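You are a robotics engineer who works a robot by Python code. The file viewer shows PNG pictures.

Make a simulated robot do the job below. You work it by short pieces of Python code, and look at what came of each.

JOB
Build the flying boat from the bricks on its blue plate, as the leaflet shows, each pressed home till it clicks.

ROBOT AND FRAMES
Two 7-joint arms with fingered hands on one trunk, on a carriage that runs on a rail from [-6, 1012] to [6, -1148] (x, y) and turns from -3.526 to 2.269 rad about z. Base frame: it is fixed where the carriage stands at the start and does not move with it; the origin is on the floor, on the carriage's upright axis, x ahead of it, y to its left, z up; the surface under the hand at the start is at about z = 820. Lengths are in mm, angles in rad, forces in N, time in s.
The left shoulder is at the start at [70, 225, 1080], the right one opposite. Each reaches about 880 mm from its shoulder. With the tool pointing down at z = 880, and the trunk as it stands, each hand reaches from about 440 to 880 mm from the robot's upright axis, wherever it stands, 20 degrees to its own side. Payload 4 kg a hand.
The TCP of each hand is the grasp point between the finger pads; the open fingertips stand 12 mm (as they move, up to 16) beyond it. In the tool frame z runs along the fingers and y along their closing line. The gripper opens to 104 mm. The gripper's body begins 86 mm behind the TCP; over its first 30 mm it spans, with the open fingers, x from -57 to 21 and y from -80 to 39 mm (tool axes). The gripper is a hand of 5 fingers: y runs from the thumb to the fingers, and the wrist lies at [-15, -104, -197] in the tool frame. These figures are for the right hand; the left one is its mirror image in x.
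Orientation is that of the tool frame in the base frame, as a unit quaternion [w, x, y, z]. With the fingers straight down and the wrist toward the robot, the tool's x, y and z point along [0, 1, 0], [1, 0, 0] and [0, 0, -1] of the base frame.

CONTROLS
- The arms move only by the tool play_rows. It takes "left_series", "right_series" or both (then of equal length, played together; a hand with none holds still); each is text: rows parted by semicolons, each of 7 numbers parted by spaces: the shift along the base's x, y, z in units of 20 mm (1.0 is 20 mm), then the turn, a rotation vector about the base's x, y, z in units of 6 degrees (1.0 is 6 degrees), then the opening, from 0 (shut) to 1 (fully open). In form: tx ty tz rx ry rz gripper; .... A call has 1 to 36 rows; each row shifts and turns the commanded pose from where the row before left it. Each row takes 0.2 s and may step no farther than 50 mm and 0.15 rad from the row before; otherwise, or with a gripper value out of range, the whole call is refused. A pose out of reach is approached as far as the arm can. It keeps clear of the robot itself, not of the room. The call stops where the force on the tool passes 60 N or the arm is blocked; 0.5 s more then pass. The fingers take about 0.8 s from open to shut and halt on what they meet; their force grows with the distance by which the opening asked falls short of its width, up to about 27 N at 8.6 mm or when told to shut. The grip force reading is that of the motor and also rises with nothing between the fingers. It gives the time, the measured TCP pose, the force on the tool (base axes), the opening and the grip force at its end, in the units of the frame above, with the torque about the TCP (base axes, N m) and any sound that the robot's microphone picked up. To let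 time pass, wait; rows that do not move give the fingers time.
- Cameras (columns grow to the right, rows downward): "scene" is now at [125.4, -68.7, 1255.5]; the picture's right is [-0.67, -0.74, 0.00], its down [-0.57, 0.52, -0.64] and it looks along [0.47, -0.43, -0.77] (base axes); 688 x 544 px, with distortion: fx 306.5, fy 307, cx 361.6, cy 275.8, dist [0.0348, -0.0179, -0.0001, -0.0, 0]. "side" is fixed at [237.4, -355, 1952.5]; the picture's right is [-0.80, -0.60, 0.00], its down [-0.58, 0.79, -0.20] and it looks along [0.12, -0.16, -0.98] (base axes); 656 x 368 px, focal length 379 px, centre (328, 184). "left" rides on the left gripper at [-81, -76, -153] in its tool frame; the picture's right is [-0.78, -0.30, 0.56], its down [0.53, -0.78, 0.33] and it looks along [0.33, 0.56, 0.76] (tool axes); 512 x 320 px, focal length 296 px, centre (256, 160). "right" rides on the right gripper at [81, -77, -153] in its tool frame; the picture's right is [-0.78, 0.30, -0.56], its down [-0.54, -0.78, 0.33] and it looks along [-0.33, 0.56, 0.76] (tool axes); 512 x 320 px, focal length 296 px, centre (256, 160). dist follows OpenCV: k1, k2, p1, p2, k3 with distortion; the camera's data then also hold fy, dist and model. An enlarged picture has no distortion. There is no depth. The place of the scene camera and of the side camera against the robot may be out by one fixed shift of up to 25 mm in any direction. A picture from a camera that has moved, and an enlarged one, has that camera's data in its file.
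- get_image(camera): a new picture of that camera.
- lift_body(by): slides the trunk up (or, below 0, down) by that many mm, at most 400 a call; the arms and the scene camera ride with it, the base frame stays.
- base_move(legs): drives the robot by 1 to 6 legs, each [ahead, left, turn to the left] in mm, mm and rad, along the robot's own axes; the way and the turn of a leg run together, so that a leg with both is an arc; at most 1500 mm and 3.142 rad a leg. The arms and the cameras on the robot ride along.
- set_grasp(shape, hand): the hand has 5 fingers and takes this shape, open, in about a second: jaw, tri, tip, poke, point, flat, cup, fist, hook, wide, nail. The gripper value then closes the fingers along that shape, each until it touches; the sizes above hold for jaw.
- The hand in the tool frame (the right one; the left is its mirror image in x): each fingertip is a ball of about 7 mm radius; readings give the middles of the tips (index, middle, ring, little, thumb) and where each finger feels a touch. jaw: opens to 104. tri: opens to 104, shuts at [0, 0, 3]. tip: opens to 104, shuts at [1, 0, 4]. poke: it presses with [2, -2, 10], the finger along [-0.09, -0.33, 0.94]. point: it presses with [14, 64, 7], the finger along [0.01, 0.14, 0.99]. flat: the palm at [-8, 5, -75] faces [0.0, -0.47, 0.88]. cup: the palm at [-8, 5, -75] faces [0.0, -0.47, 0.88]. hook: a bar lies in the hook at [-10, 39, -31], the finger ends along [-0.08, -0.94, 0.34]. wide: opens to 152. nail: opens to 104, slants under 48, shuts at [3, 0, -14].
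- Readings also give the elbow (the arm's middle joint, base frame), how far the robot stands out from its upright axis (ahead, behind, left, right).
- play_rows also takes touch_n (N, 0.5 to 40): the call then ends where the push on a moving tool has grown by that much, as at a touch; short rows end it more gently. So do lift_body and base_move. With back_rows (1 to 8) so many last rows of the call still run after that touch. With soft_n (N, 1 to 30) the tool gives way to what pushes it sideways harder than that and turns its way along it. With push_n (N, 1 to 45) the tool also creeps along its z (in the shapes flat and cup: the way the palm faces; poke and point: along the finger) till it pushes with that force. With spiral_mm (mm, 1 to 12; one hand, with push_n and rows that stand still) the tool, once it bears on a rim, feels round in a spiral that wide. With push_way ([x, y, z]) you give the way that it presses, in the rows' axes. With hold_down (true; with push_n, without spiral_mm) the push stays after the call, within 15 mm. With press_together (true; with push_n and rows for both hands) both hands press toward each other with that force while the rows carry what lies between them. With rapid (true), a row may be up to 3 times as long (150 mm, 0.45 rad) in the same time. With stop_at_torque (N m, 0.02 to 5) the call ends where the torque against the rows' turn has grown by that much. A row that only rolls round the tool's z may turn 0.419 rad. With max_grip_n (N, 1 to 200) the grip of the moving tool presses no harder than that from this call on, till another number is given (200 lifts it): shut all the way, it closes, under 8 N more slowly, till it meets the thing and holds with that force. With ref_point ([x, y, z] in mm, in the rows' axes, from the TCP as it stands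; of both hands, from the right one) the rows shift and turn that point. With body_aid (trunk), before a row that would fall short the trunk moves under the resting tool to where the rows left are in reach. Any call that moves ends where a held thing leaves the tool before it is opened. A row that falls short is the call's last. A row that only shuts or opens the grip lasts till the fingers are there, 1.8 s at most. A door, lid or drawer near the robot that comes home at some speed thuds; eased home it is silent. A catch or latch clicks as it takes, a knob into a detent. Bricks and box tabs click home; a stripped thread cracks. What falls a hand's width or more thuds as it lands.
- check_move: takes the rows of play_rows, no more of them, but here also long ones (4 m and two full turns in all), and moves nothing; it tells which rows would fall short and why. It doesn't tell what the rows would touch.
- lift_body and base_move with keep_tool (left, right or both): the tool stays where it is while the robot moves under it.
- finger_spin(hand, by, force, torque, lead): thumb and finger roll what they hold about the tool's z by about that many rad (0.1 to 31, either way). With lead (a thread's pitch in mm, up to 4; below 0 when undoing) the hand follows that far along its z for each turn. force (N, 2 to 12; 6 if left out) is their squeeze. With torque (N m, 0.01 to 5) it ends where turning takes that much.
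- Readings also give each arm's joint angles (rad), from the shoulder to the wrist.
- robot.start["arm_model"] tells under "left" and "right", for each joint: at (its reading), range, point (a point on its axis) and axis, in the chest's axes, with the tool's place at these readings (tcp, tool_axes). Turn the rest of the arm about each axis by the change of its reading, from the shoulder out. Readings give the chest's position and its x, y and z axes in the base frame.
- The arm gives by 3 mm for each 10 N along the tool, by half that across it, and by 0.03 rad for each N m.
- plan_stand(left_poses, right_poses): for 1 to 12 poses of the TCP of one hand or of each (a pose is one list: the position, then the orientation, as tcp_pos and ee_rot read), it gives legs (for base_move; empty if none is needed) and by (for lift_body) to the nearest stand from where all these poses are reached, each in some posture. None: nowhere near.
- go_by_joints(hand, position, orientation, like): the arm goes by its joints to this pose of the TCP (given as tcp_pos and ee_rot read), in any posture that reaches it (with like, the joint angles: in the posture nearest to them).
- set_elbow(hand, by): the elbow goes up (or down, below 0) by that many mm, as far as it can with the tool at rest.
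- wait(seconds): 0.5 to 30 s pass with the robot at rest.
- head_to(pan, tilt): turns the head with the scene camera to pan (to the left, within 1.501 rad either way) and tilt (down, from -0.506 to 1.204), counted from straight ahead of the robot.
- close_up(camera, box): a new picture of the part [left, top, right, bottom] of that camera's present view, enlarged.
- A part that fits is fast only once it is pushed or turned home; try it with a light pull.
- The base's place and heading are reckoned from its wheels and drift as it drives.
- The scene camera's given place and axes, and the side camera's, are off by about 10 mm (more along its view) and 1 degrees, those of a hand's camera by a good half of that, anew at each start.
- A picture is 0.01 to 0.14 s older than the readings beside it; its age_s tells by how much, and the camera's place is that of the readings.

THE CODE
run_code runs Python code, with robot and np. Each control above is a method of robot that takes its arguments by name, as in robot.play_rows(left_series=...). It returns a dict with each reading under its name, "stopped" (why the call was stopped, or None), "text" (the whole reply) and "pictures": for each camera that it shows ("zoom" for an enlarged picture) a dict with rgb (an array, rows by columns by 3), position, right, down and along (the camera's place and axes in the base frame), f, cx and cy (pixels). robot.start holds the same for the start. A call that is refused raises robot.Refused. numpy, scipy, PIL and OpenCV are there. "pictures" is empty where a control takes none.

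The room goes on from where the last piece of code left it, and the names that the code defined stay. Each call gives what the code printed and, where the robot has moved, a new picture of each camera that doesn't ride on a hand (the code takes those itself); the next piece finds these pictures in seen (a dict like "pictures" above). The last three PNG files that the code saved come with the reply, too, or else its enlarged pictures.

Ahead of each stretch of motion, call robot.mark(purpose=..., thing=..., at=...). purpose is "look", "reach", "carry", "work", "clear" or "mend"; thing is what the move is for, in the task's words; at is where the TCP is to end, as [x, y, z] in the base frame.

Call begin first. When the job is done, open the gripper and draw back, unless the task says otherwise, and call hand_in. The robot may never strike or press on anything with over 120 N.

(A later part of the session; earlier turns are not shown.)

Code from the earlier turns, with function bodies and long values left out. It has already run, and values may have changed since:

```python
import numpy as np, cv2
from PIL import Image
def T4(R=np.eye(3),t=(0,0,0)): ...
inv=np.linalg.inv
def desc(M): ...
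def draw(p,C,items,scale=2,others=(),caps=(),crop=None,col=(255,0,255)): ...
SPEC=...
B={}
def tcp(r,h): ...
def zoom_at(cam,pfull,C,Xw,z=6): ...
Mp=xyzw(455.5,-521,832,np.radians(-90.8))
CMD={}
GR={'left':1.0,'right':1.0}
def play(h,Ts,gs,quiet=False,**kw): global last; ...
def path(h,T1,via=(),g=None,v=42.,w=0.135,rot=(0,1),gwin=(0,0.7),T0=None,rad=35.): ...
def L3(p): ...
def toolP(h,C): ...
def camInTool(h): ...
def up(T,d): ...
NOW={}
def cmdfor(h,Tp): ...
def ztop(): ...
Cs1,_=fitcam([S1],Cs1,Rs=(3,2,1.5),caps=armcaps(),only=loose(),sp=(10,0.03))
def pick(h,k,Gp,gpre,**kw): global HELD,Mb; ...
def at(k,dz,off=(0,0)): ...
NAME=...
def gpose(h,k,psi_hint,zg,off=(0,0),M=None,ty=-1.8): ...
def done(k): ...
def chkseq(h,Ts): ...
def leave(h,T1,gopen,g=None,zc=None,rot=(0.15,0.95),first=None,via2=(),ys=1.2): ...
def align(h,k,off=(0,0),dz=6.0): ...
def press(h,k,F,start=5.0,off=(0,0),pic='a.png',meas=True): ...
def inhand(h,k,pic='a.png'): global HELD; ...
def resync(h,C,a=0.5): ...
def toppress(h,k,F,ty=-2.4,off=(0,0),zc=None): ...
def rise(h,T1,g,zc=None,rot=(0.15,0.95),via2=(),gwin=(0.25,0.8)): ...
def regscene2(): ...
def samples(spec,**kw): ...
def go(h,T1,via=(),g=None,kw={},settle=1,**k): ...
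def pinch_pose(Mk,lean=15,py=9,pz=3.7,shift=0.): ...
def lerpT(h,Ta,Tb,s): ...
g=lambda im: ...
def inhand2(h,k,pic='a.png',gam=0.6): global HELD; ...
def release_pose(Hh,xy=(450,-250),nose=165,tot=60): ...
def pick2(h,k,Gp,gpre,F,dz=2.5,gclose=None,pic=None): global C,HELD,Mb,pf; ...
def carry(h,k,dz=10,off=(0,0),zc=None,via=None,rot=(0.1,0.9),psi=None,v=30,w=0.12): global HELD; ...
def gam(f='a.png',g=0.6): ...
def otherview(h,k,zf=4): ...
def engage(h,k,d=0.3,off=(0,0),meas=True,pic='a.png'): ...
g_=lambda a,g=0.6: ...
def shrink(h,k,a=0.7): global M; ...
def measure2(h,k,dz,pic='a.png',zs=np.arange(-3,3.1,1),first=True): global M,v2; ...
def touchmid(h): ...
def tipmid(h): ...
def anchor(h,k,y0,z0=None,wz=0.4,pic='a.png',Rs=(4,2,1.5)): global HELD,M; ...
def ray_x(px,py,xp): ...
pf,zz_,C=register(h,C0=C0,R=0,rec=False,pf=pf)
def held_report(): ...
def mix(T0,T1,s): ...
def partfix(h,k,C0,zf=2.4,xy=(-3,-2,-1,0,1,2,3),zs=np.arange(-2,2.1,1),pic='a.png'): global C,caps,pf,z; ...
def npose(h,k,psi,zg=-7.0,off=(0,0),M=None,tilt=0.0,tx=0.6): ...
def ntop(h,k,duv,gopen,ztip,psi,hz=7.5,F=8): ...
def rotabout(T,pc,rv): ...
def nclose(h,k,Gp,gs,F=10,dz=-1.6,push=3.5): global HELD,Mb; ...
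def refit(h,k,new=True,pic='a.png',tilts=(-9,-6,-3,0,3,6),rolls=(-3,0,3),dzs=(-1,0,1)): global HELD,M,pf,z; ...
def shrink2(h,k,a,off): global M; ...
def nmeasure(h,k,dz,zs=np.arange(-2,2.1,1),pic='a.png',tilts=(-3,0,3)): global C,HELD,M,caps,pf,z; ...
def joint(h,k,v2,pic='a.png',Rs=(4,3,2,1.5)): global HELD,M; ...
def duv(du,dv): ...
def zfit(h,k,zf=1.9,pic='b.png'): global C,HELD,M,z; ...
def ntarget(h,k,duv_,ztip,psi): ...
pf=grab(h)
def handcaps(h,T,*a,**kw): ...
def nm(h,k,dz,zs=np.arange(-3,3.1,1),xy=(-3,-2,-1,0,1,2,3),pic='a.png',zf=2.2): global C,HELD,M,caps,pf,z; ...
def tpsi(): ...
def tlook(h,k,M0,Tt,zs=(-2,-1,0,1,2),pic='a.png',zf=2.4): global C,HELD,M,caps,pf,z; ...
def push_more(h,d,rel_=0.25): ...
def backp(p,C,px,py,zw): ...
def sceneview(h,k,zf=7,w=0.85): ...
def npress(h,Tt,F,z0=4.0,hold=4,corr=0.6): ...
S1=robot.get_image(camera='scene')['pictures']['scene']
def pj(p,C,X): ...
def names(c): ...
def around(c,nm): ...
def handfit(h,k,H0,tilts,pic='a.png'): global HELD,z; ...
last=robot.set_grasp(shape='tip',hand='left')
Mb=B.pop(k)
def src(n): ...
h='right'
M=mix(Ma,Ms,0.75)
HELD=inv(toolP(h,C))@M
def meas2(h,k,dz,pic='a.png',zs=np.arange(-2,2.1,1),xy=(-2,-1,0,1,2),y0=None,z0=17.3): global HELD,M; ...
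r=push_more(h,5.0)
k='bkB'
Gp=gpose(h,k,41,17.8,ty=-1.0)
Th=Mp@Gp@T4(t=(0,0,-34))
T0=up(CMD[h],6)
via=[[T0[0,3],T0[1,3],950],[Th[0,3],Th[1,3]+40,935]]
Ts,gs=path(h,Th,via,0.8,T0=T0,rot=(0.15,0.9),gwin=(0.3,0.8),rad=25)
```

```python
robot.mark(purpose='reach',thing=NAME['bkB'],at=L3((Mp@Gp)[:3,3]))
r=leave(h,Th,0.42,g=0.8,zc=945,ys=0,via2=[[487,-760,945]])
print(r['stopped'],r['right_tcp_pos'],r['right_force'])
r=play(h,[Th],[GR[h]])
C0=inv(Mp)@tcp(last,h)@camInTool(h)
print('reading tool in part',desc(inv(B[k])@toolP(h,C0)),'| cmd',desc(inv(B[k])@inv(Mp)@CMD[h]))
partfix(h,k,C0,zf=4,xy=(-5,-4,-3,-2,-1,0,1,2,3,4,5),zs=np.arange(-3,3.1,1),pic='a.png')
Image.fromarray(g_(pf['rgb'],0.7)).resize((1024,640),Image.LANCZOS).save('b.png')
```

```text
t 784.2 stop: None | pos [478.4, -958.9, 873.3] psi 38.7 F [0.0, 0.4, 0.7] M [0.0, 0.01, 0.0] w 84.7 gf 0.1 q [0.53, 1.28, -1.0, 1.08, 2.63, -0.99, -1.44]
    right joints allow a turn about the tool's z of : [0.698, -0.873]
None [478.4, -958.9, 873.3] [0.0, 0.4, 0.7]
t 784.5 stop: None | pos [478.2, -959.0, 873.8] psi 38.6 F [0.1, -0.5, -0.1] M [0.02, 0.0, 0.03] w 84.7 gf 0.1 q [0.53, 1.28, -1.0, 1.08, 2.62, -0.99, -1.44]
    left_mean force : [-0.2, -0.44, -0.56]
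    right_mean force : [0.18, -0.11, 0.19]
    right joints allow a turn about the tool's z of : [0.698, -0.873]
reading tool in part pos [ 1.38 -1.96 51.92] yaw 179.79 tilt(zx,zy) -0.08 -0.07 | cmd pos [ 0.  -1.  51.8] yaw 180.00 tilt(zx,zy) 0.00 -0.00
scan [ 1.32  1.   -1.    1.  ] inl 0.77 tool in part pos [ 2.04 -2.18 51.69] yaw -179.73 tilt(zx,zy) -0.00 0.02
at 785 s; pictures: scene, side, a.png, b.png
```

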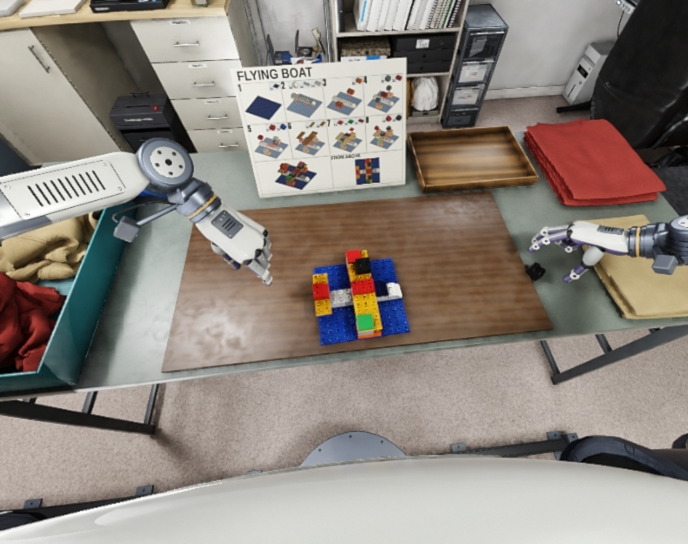

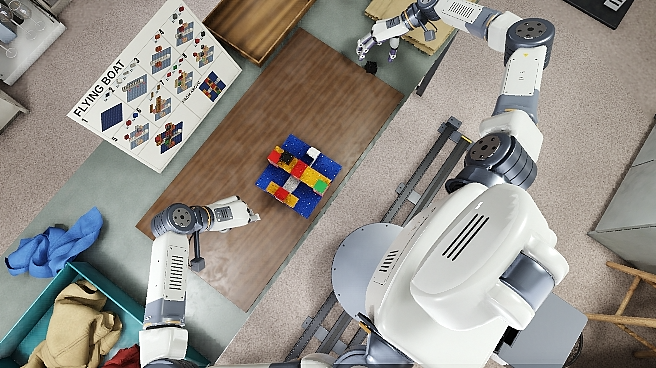

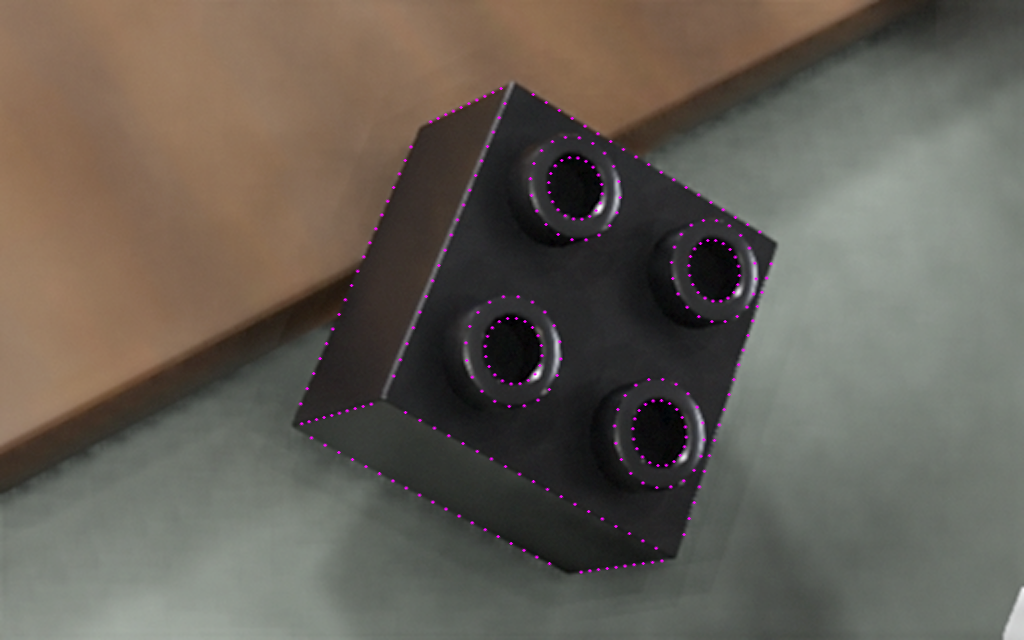

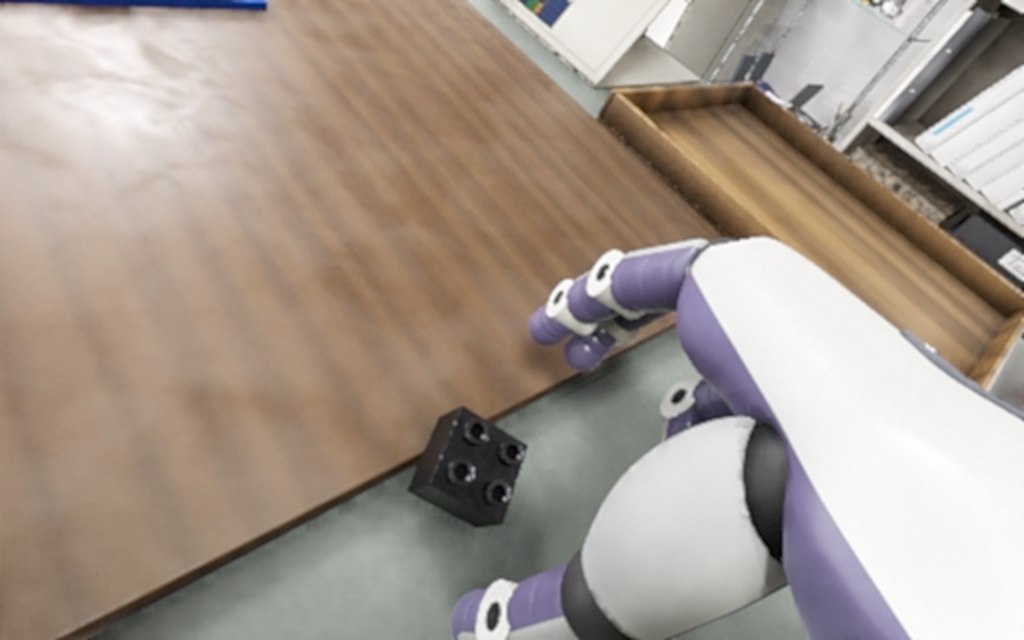

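```python
resync(h,C)
Gp=gpose(h,k,41,17.9,ty=-1.1)
robot.mark(purpose='reach',thing=NAME[k],at=L3((Mp@Gp)[:3,3]))
r=pick(h,k,Gp,gpre=0.46,max_grip_n=19)
print(r['right_touch'])
inhand(h,k); held_report()
```

```text
t 787.6 stop: None | pos [479.2, -939.9, 841.5] psi 38.6 F [-0.1, 0.0, -0.6] M [-0.05, 0.01, -0.01] w 26.4 gf 18.3 q [0.44, 1.22, -0.9, 1.07, 2.56, -0.96, -1.45]
    left_mean force : [-0.04, -0.22, 0.01]
    right_mean force : [0.11, 0.12, 0.27]
    right_touch : [[8.9, 17.6, 4.2], [-7.8, 17.0, 2.8], None, None, [1.2, -15.2, 1.3]]
    right joints allow a turn about the tool's z of : [0.698, -0.873]
[[9.7, 20.9, 4.5], [-8.7, 21.4, 3.5], [-0.1, -20.3, 1.9]]
[[8.9, 17.6, 4.2], [-7.8, 17.0, 2.8], None, None, [1.2, -15.2, 1.3]]
held fit n 376 inl 0.69 med 0.36 sd [0.181 0.219 0.293] [0.256 0.164 0.146]
  moved in hand pos [1.82 0.94 1.53] yaw -1.21 tilt(zx,zy) -0.17 -0.04 | tool in brick [-1.729 -2.066 16.379]
pos [-1.82  2.04 16.37] yaw -178.79 tilt(zx,zy) 0.17 -0.04
touch in part [[-11.0, 15.3, 12.2], [-2.6, -17.3, 15.1]] tips [[-11.9, 18.6, 11.9], [-1.2, -22.4, 14.5]]
at 788 s; pictures: scene, side, a.png
```

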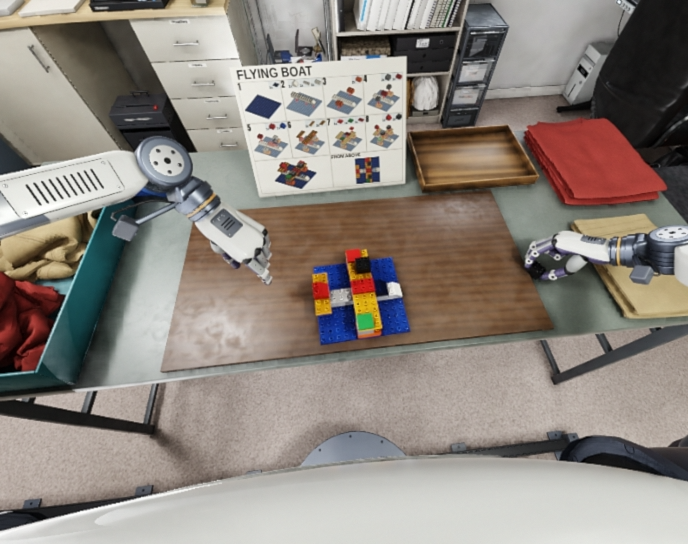

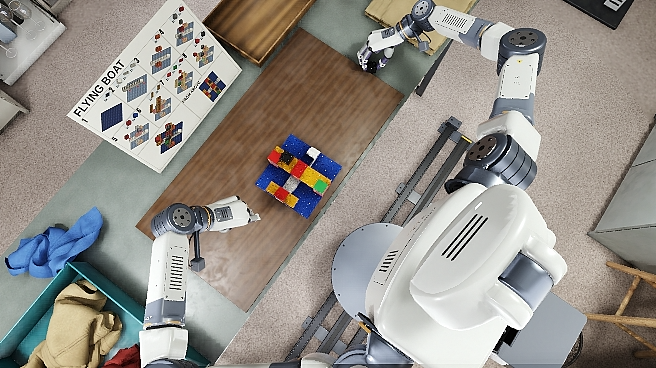

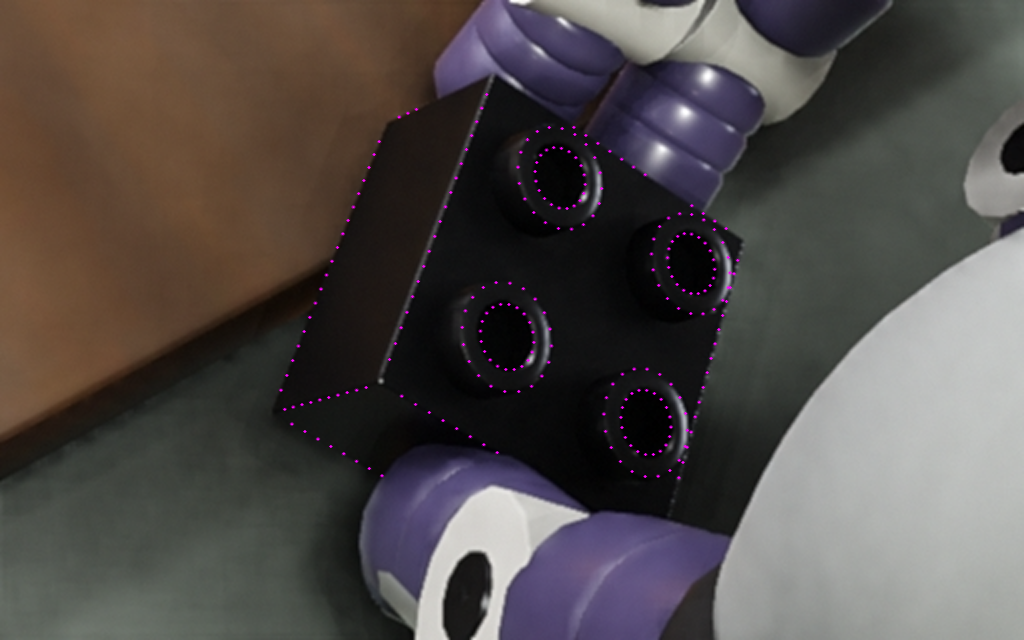

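```python
print('reading tool in old brick pose',desc(inv(Mb)@inv(Mp)@tcp(last,h)))
print('cmd',desc(inv(Mb)@inv(Mp)@CMD[h]), 'touchmid',touchmid(h))
p=zoom_at('scene',S1,Cs1,Mb[:3,3]+[0,0,8],z=9); Image.fromarray(g_(draw(p,Cs1,[(SPEC[k],Mb)]),0.6)).save('a.png')
```

```text
reading tool in old brick pose pos [-2.99  2.85 14.95] yaw 179.79 tilt(zx,zy) -0.08 -0.07
cmd pos [-1.02 -0.51 17.96] yaw 179.81 tilt(zx,zy) 0.00 -0.01 touchmid 1.0500000000000007
at 788 s; pictures: a.png
```

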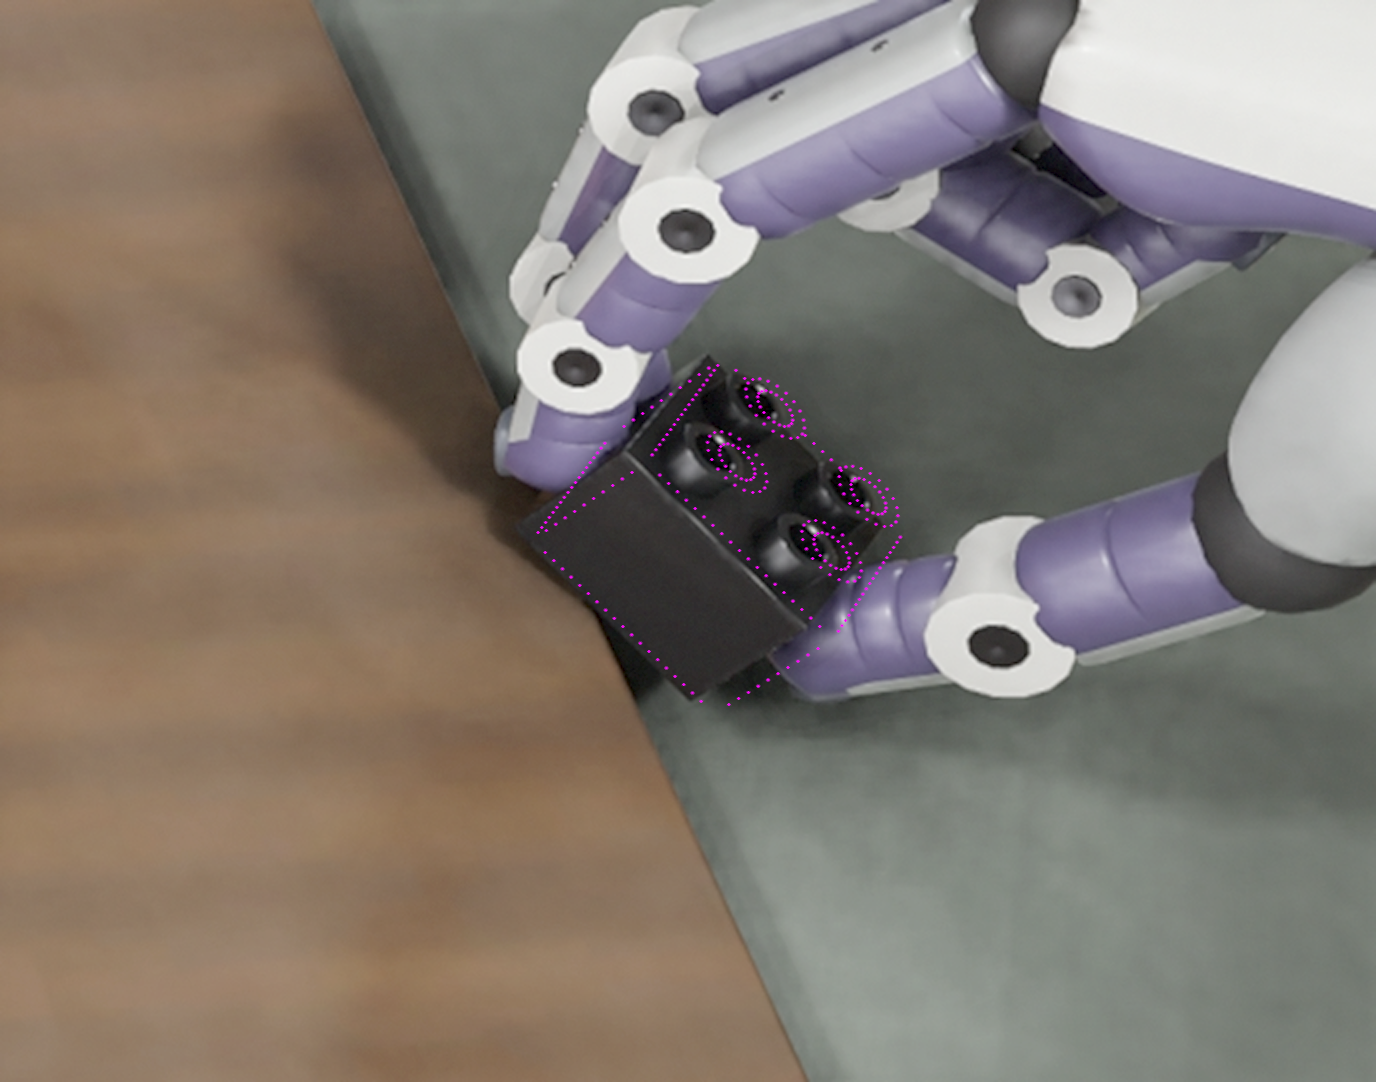

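```python
HELD[:3,3]=[-1.3,1.05,15.0]
p0=CMD[h][:3,3]
r=carry(h,k,dz=14,zc=932,via=[[p0[0],p0[1],885],[452,-790,928]],psi=93,v=32)
print(r['right_touch'])
meas2(h,k,14,zs=np.arange(-4,4.1,1),xy=(-4,-3,-2,-1,0,1,2,3,4),z0=14.8)
```

```text
psi 39 -> 94
t 791.5 stop: None | pos [406.4, -531.3, 909.7] psi 93.8 F [0.0, 0.9, -0.1] M [0.0, -0.02, 0.0] w 26.2 gf 18.9 q [0.82, 0.78, -1.2, 1.98, 1.4, -1.06, -0.64]
    right_touch : [[9.4, 17.0, 3.5], [-7.3, 16.8, 3.2], None, None, [1.3, -14.9, 2.5]]
    right joints allow a turn about the tool's z of : [2.443, -2.967]
[[9.7, 20.9, 4.5], [-8.4, 21.4, 2.7], [1.3, -19.4, 1.7]]
[[9.4, 17.0, 3.5], [-7.3, 16.8, 3.2], None, None, [1.3, -14.9, 2.5]]
scan [ 1.54 -3.    2.   -1.  ] right reg None n 2552 inl 0.73 sd [0.113 0.109 0.076]
inl 0.71 vs target pos [-3.73  2.54 10.53] yaw -1.14 tilt(zx,zy) -0.48 -0.19
pos [-1.17  1.88 16.63] yaw -87.88 tilt(zx,zy) 0.42 0.62
touch in part [[-14.6, -11.0, 13.4], [17.0, -1.7, 14.0]] tips [[-18.5, -11.5, 12.4], [21.5, -1.6, 14.7]]
cam n 956 inl 0.76 part inl 0.71 vs target pos [-3.93  2.7  10.25] yaw -1.19 tilt(zx,zy) -0.51 -0.32
anchored by -2.4 inl 0.69 vs target pos [-2.69  1.82 12.12] yaw -1.75 tilt(zx,zy) -1.25 -1.35 held [-0.467  0.874 15.106]
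scene view [1.49 0.5  1.  ] n 2248 inl 0.75
joint n 465 inl 0.63 vs target pos [-2.76  1.8  12.04] yaw -1.62 tilt(zx,zy) -1.10 -0.52
pos [-0.44  0.95 15.19] yaw -87.39 tilt(zx,zy) 0.73 1.21
touch in part [[-15.3, -10.4, 12.1], [16.2, -0.8, 12.4]] tips [[-19.2, -10.9, 11.2], [20.7, -0.6, 13.1]]
at 792 s; pictures: scene, side, b.png, a.png
```

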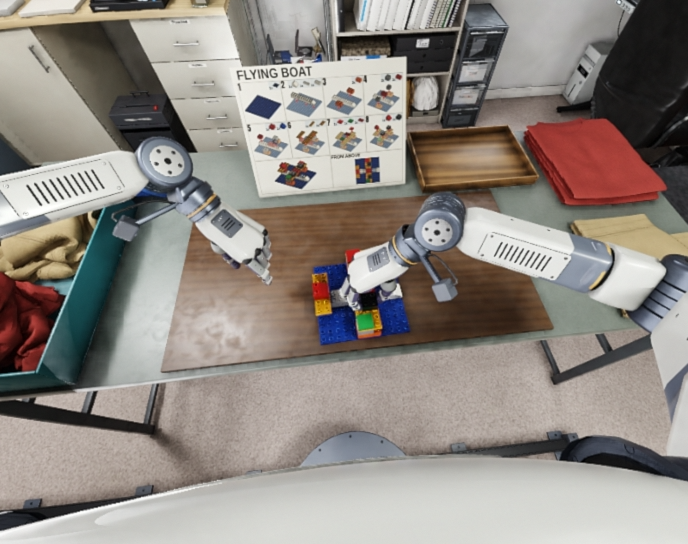

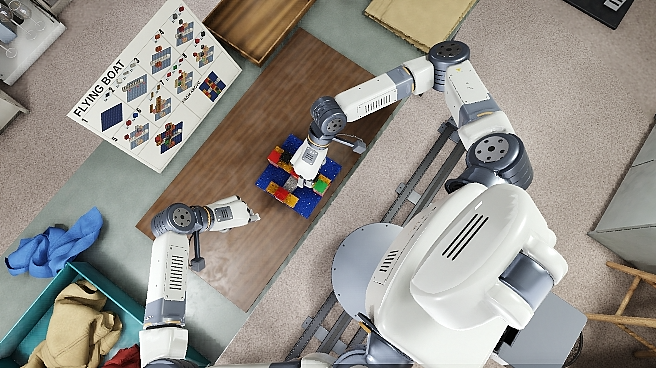

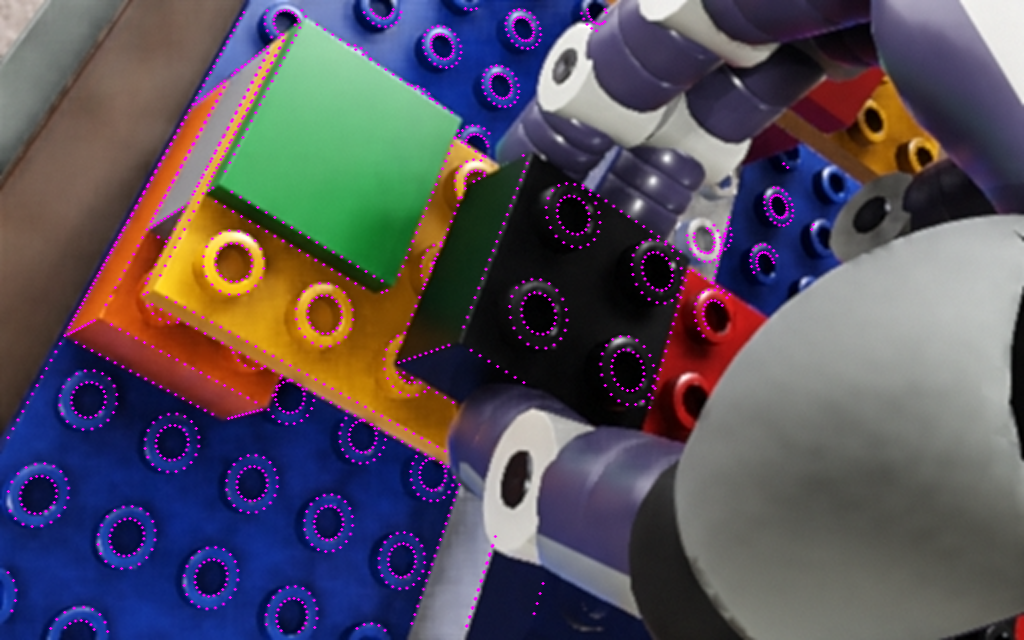

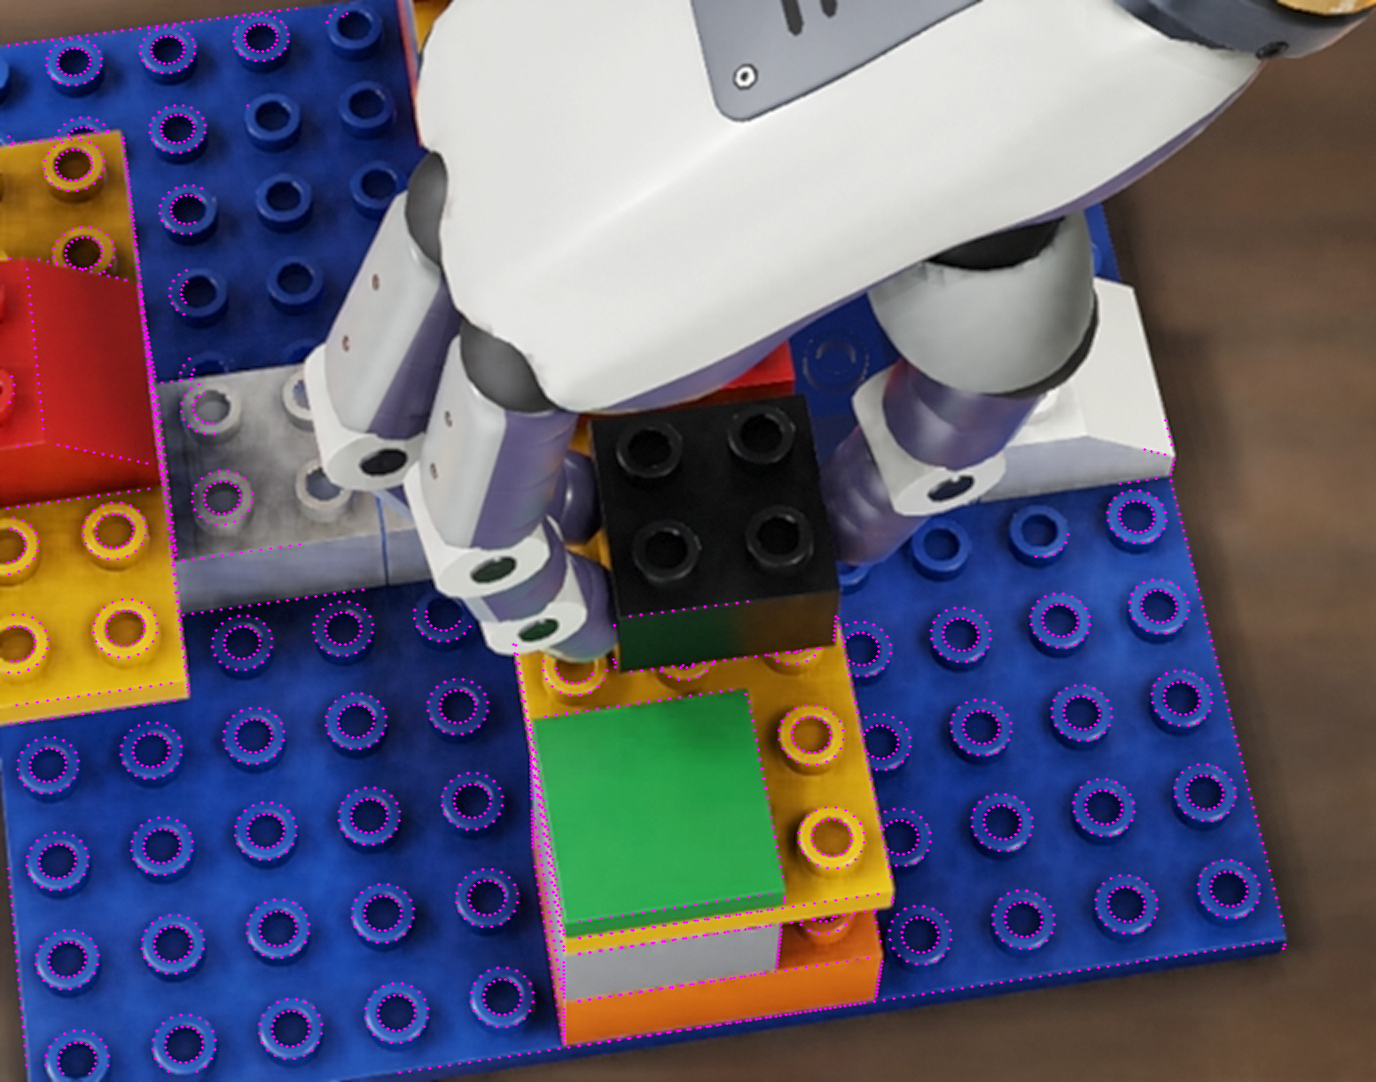

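```python
shrink(h,k,0.85)
Ts=[cmdfor(h,at(k,d)) for d in (10.0,8.2,7.0,7.0)]
r=play(h,Ts,[GR[h]]*len(Ts)); print(r['right_touch'])
meas2(h,k,7.0,zs=np.arange(-3,3.1,1),xy=(-3,-2,-1,0,1,2,3),z0=14.9)
```

```text
t 792.4 stop: None | pos [405.1, -535.3, 905.6] psi 94.9 F [0.7, 0.2, -0.2] M [-0.01, -0.04, -0.02] w 26.2 gf 19.1 q [0.81, 0.79, -1.19, 1.96, 1.43, -1.05, -0.69]
    right_touch : [[8.8, 17.0, 4.5], [-7.5, 16.2, 3.5], None, None, [0.3, -15.2, 1.5]]
    right joints allow a turn about the tool's z of : [2.094, -2.967]
[[8.8, 17.0, 4.5], [-7.5, 16.2, 3.5], None, None, [0.3, -15.2, 1.5]]
scan [1.51 1.   0.   1.  ] right reg None n 2210 inl 0.77 sd [0.132 0.117 0.082]
inl 0.68 vs target pos [-0.01  0.74  6.36] yaw -0.07 tilt(zx,zy) 0.22 -0.40
pos [-0.99  1.62 16.05] yaw -87.62 tilt(zx,zy) 0.96 0.56
touch in part [[-14.9, -10.2, 11.9], [17.0, -0.3, 14.4]] tips [[-18.7, -11.3, 11.9], [21.2, -1.2, 14.2]]
cam n 904 inl 0.77 part inl 0.74 vs target pos [-0.22  0.97  6.08] yaw -0.08 tilt(zx,zy) 0.22 -0.72
anchored by -1.9 inl 0.78 vs target pos [0.86 0.25 7.51] yaw -0.40 tilt(zx,zy) -0.56 -1.23 held [-0.452  0.723 14.85 ]
scene view [1.54 0.   1.  ] n 2191 inl 0.76
joint n 468 inl 0.71 vs target pos [0.88 0.25 7.48] yaw -0.37 tilt(zx,zy) -0.64 -0.97
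pos [-0.45  0.71 14.88] yaw -87.30 tilt(zx,zy) 1.47 1.41
touch in part [[-15.6, -9.7, 11.0], [16.2, 0.3, 13.0]] tips [[-19.4, -10.8, 11.1], [20.5, -0.5, 12.7]]
at 792 s; pictures: scene, side, b.png, a.png
```

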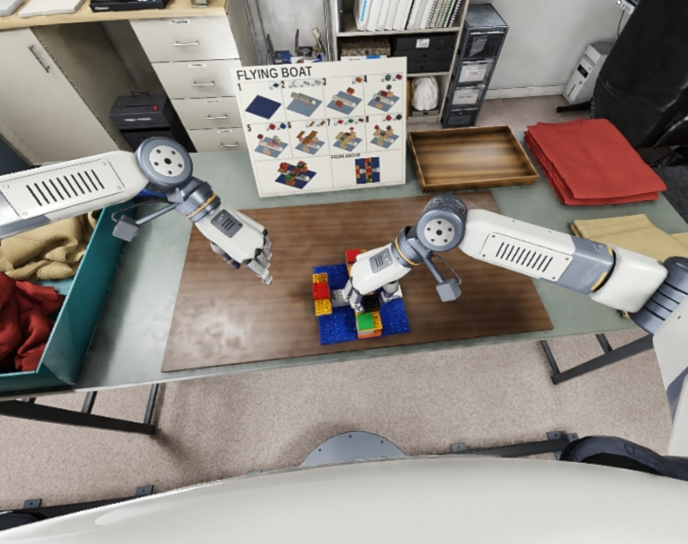

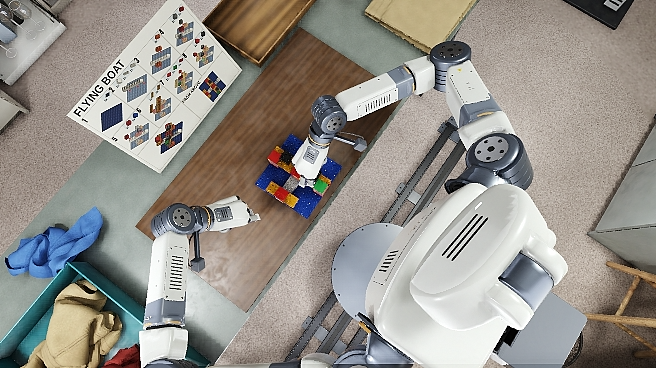

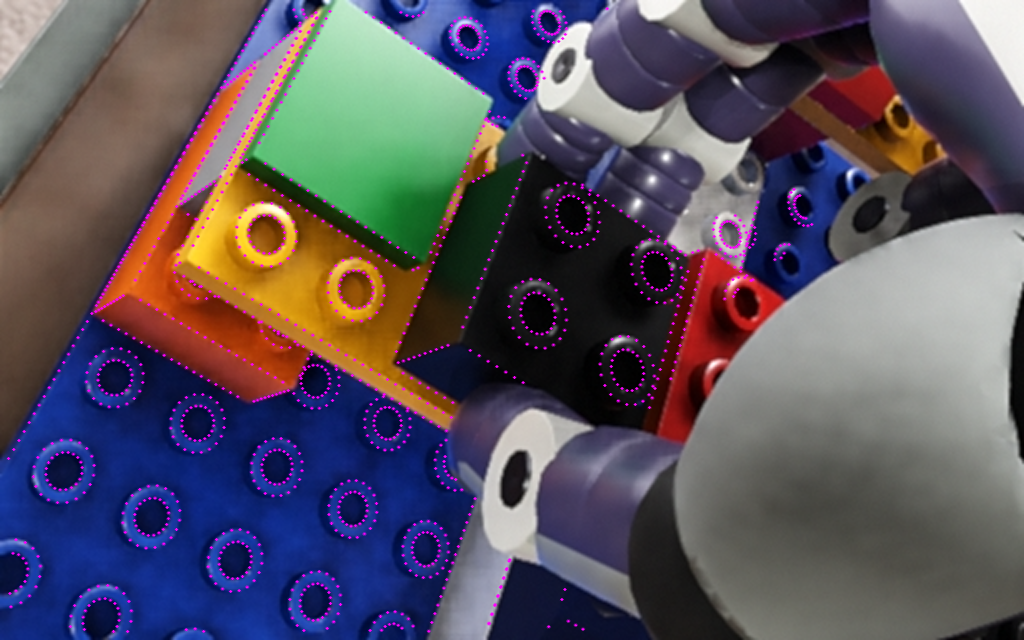

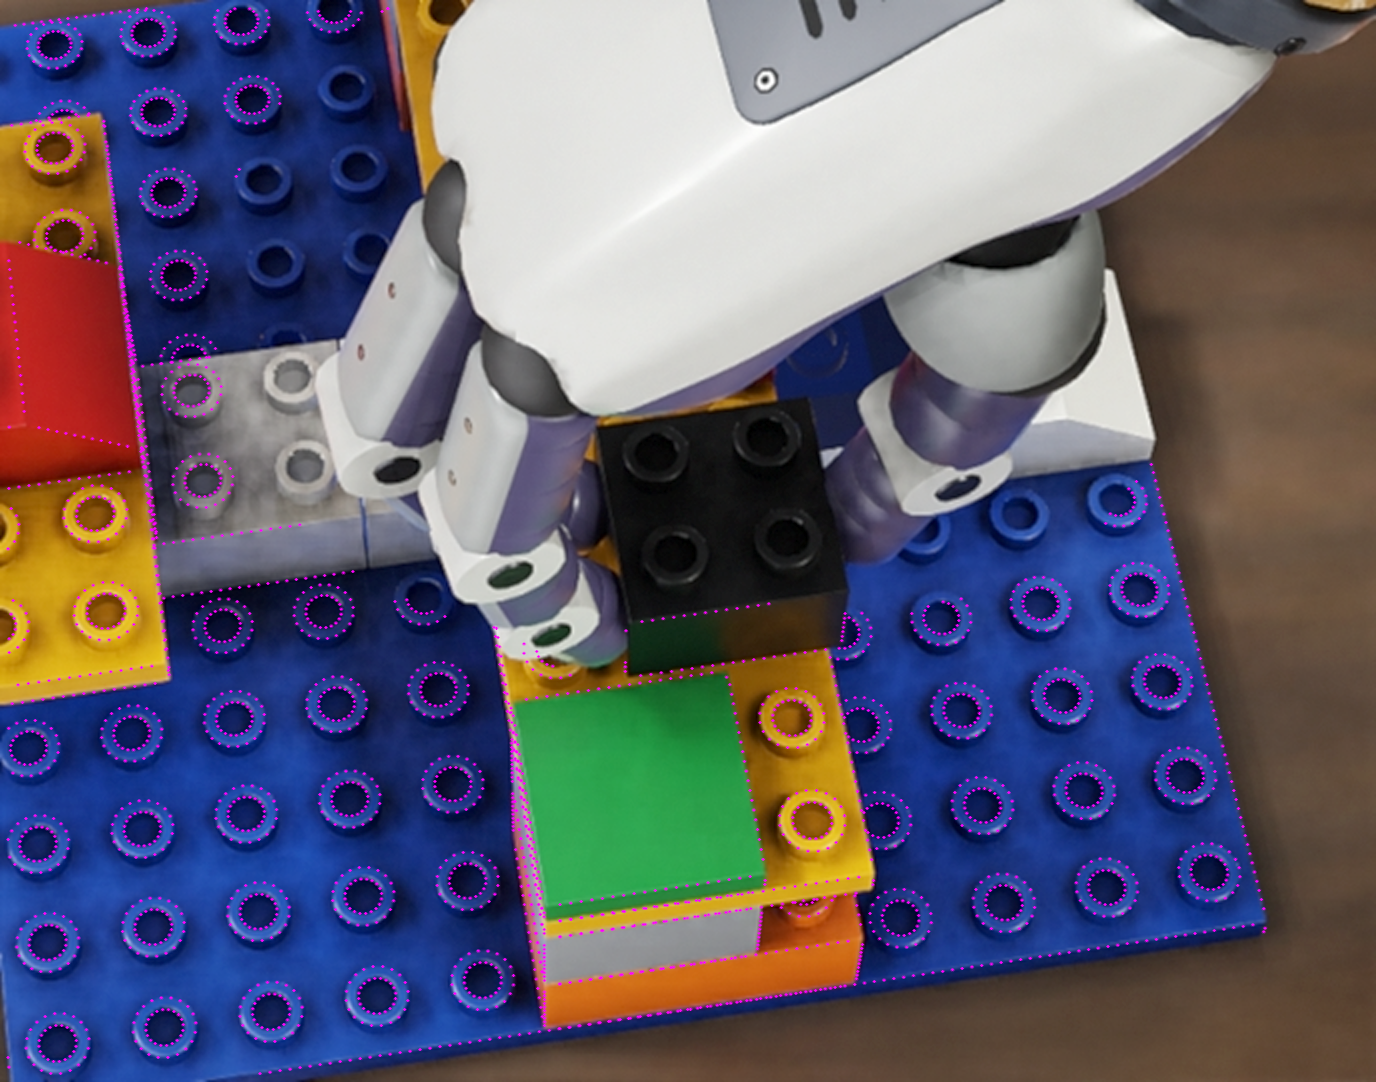

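```python
M[:3,3]-=B['pl'][:3,:3]@np.array([0,0.2,0])
shrink(h,k,0.7)
r=press(h,k,3,start=6.5,meas=False); print(r['right_touch'], 'heard' in r['text'] and r['text'].split('heard')[1])
meas2(h,k,3.0,zs=np.arange(-3,3.1,1),z0=14.3)
```

```text
t 794.1 stop: None | pos [403.4, -534.1, 902.3] psi 95.5 F [2.3, -2.2, 12.1] M [-0.01, 0.03, -0.01] w 26.7 gf 19.1 q [0.8, 0.78, -1.19, 1.94, 1.46, -1.05, -0.72]
    left_mean force : [0.02, 0.07, -0.15]
    right_mean force : [1.13, -2.0, 11.73]
    right_touch : [[8.9, 17.6, 3.8], [-7.7, 16.0, 2.6], None, None, [0.9, -15.3, 1.2]]
    right joints allow a turn about the tool's z of : [2.094, -2.967]
[[9.7, 20.9, 4.5], [-8.4, 21.4, 2.7], [1.3, -19.4, 1.7]]
[[8.9, 17.6, 3.8], [-7.7, 16.0, 2.6], None, None, [0.9, -15.3, 1.2]] False
scan [ 1.53  0.   -1.    1.  ] right reg None n 2105 inl 0.76 sd [0.136 0.119 0.082]
inl 0.71 vs target pos [-1.12 -0.61  2.93] yaw 0.88 tilt(zx,zy) 0.22 4.58
pos [-0.45  1.45 15.59] yaw -88.09 tilt(zx,zy) -3.31 1.12
touch in part [[-15.6, -10.6, 11.5], [17.1, -1.6, 14.0]] tips [[-18.9, -11.4, 10.9], [21.2, -1.8, 13.4]]
cam n 871 inl 0.81 part inl 0.77 vs target pos [-1.47 -0.36  2.41] yaw 0.94 tilt(zx,zy) 0.30 4.36
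anchored by -2.2 inl 0.66 vs target pos [-0.33 -1.3   4.04] yaw 0.72 tilt(zx,zy) -0.27 4.21 held [ 0.278  0.694 14.436]
scene view [1.46 0.5  0.5 ] n 2151 inl 0.76
joint n 401 inl 0.77 vs target pos [-1.4  -0.41  2.48] yaw 0.86 tilt(zx,zy) 0.21 4.50
pos [-0.7   1.67 16.  ] yaw -88.04 tilt(zx,zy) -3.27 1.08
touch in part [[-15.3, -10.8, 11.9], [17.3, -1.8, 14.4]] tips [[-18.6, -11.7, 11.2], [21.4, -2.1, 13.8]]
at 794 s; pictures: scene, side, b.png, a.png
```

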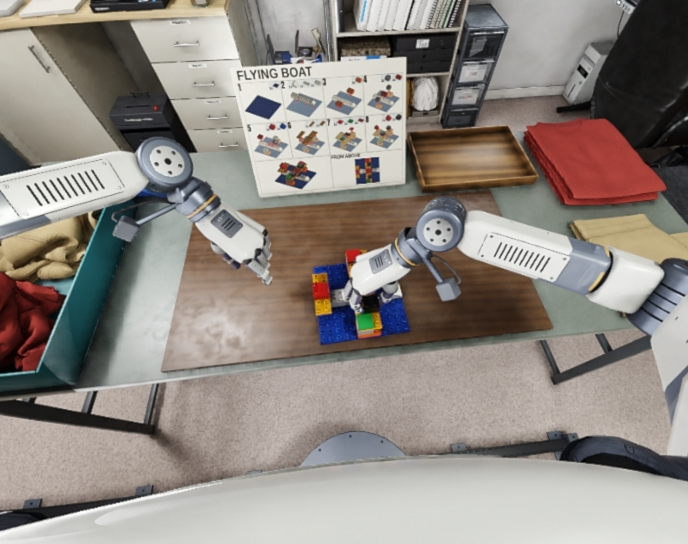

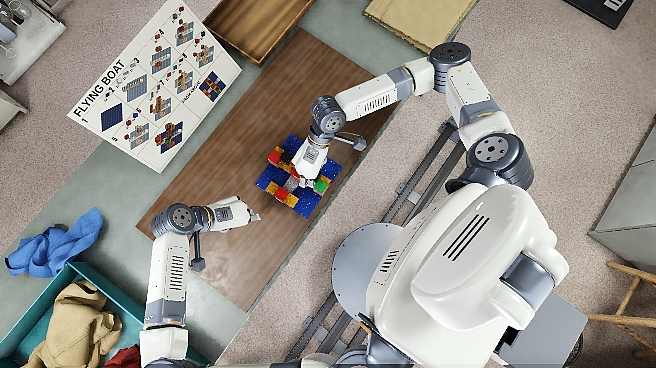

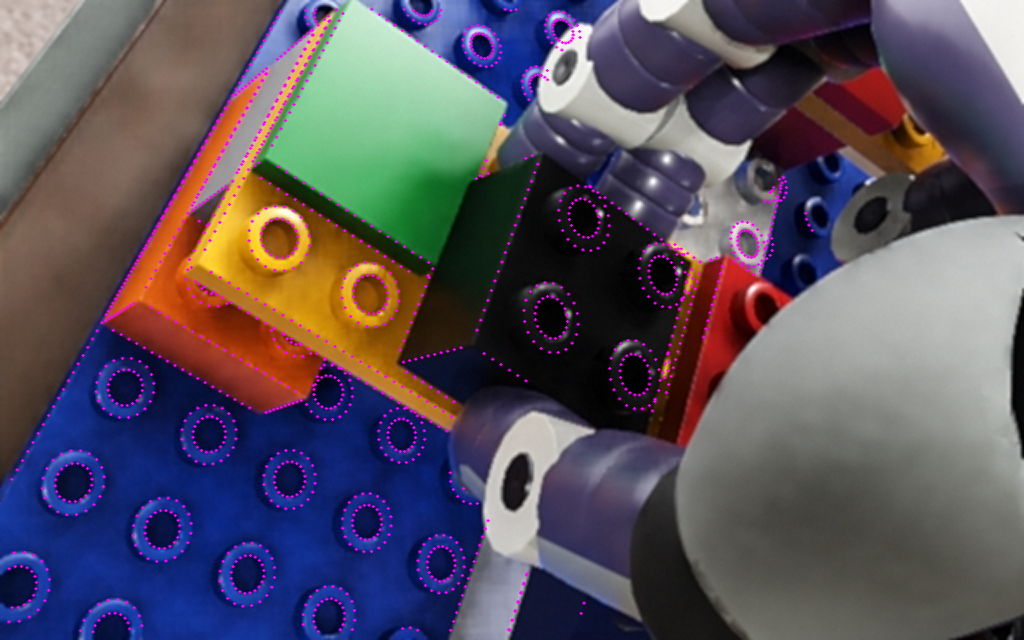

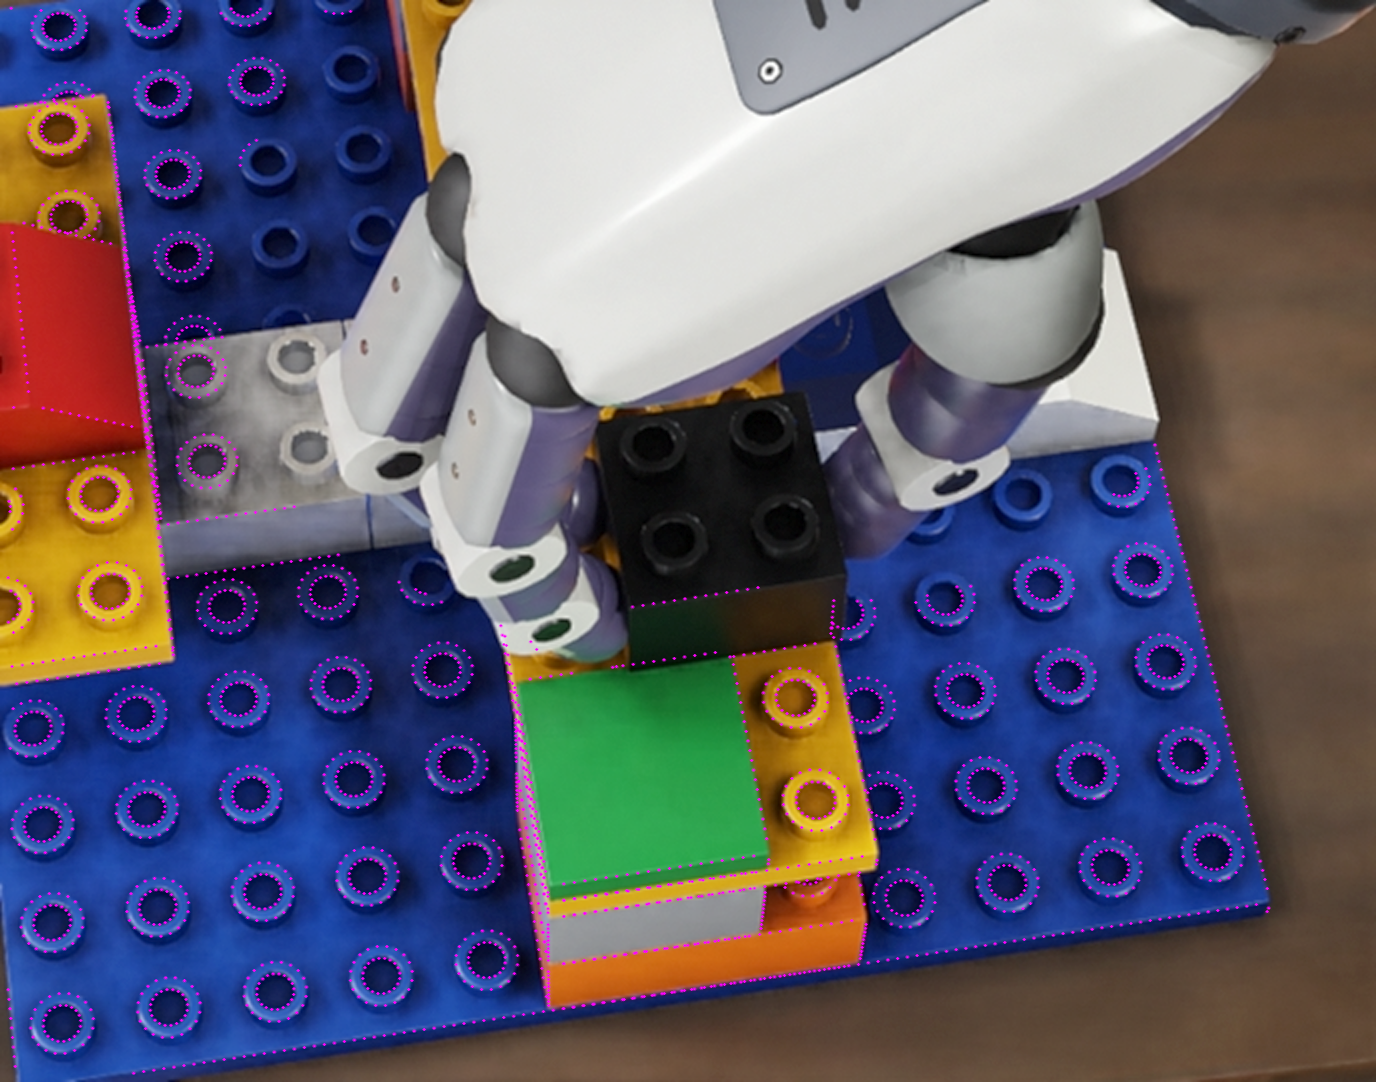

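```python
anchor(h,k,0.7,14.3,wz=0.4,pic=None)
Fz=last['right_mean force'][2]
# the command that would just unload the arm is taken as the present pose
Tc=up(CMD[h],Fz*0.47); Tc[:2,3]+=np.array(last['right_mean force'][:2])*0.2
NOW[h]=(NOW[h][0],Tc)
shrink(h,k,0.8)
T1=cmdfor(h,at(k,6.0,(0,0.2))); print('step',T1[:3,3]-CMD[h][:3,3])
robot.mark(purpose='work',thing=NAME[k],at=L3((Mp@at(k,0))[:3,3]))
Ts=[mix(CMD[h],Tc,0.55),mix(Tc,T1,0.3),T1,T1]
r=play(h,Ts,[GR[h]]*len(Ts)); print(r['right_touch'])
meas2(h,k,6.0,zs=np.arange(-3,3.1,1),z0=14.3)
```

```text
anchored by -2.1 inl 0.65 vs target pos [-0.3  -1.33  4.08] yaw 0.72 tilt(zx,zy) -0.29 4.17 held [ 0.303  0.662 14.39 ]
step [ 0.427 -0.275  1.916]
t 795.0 stop: None | pos [403.4, -534.5, 902.7] psi 94.8 F [-0.3, -0.3, 7.9] M [0.0, 0.1, 0.0] w 26.5 gf 19.3 q [0.78, 0.81, -1.19, 1.98, 1.39, -1.01, -0.7]
    right_touch : [[9.4, 17.6, 4.6], [-8.0, 15.8, 2.7], None, None, [0.8, -15.1, 2.1]]
    right joints allow a turn about the tool's z of : [2.618, -3.142]
[[9.4, 17.6, 4.6], [-8.0, 15.8, 2.7], None, None, [0.8, -15.1, 2.1]]
scan [ 1.5  0.  -1.  -1. ] right reg None n 2363 inl 0.74 sd [0.116 0.107 0.075]
inl 0.70 vs target pos [-0.93 -0.43  3.04] yaw 0.18 tilt(zx,zy) 0.58 4.32
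pos [ 0.17  1.63 15.97] yaw -87.90 tilt(zx,zy) -5.69 0.88
touch in part [[-15.4, -10.9, 10.6], [17.0, -1.4, 13.5]] tips [[-18.7, -11.3, 10.8], [21.3, -1.7, 13.8]]
cam n 901 inl 0.76 part inl 0.71 vs target pos [-1.22 -0.26  2.63] yaw 0.25 tilt(zx,zy) 0.55 4.21
anchored by -2.3 inl 0.60 vs target pos [ 0.03 -1.27  4.34] yaw -0.07 tilt(zx,zy) -0.19 3.95 held [ 0.998  0.702 14.537]
scene view [1.49 0.   0.5 ] n 2142 inl 0.76
joint n 365 inl 0.72 vs target pos [-1.19 -0.31  2.68] yaw 0.23 tilt(zx,zy) 0.55 4.25
pos [ 0.03  1.83 16.25] yaw -87.93 tilt(zx,zy) -5.68 0.85
touch in part [[-15.2, -11.1, 10.9], [17.2, -1.5, 13.8]] tips [[-18.5, -11.5, 11.0], [21.5, -1.9, 14.0]]
at 795 s; pictures: scene, side, b.png, a.png
```

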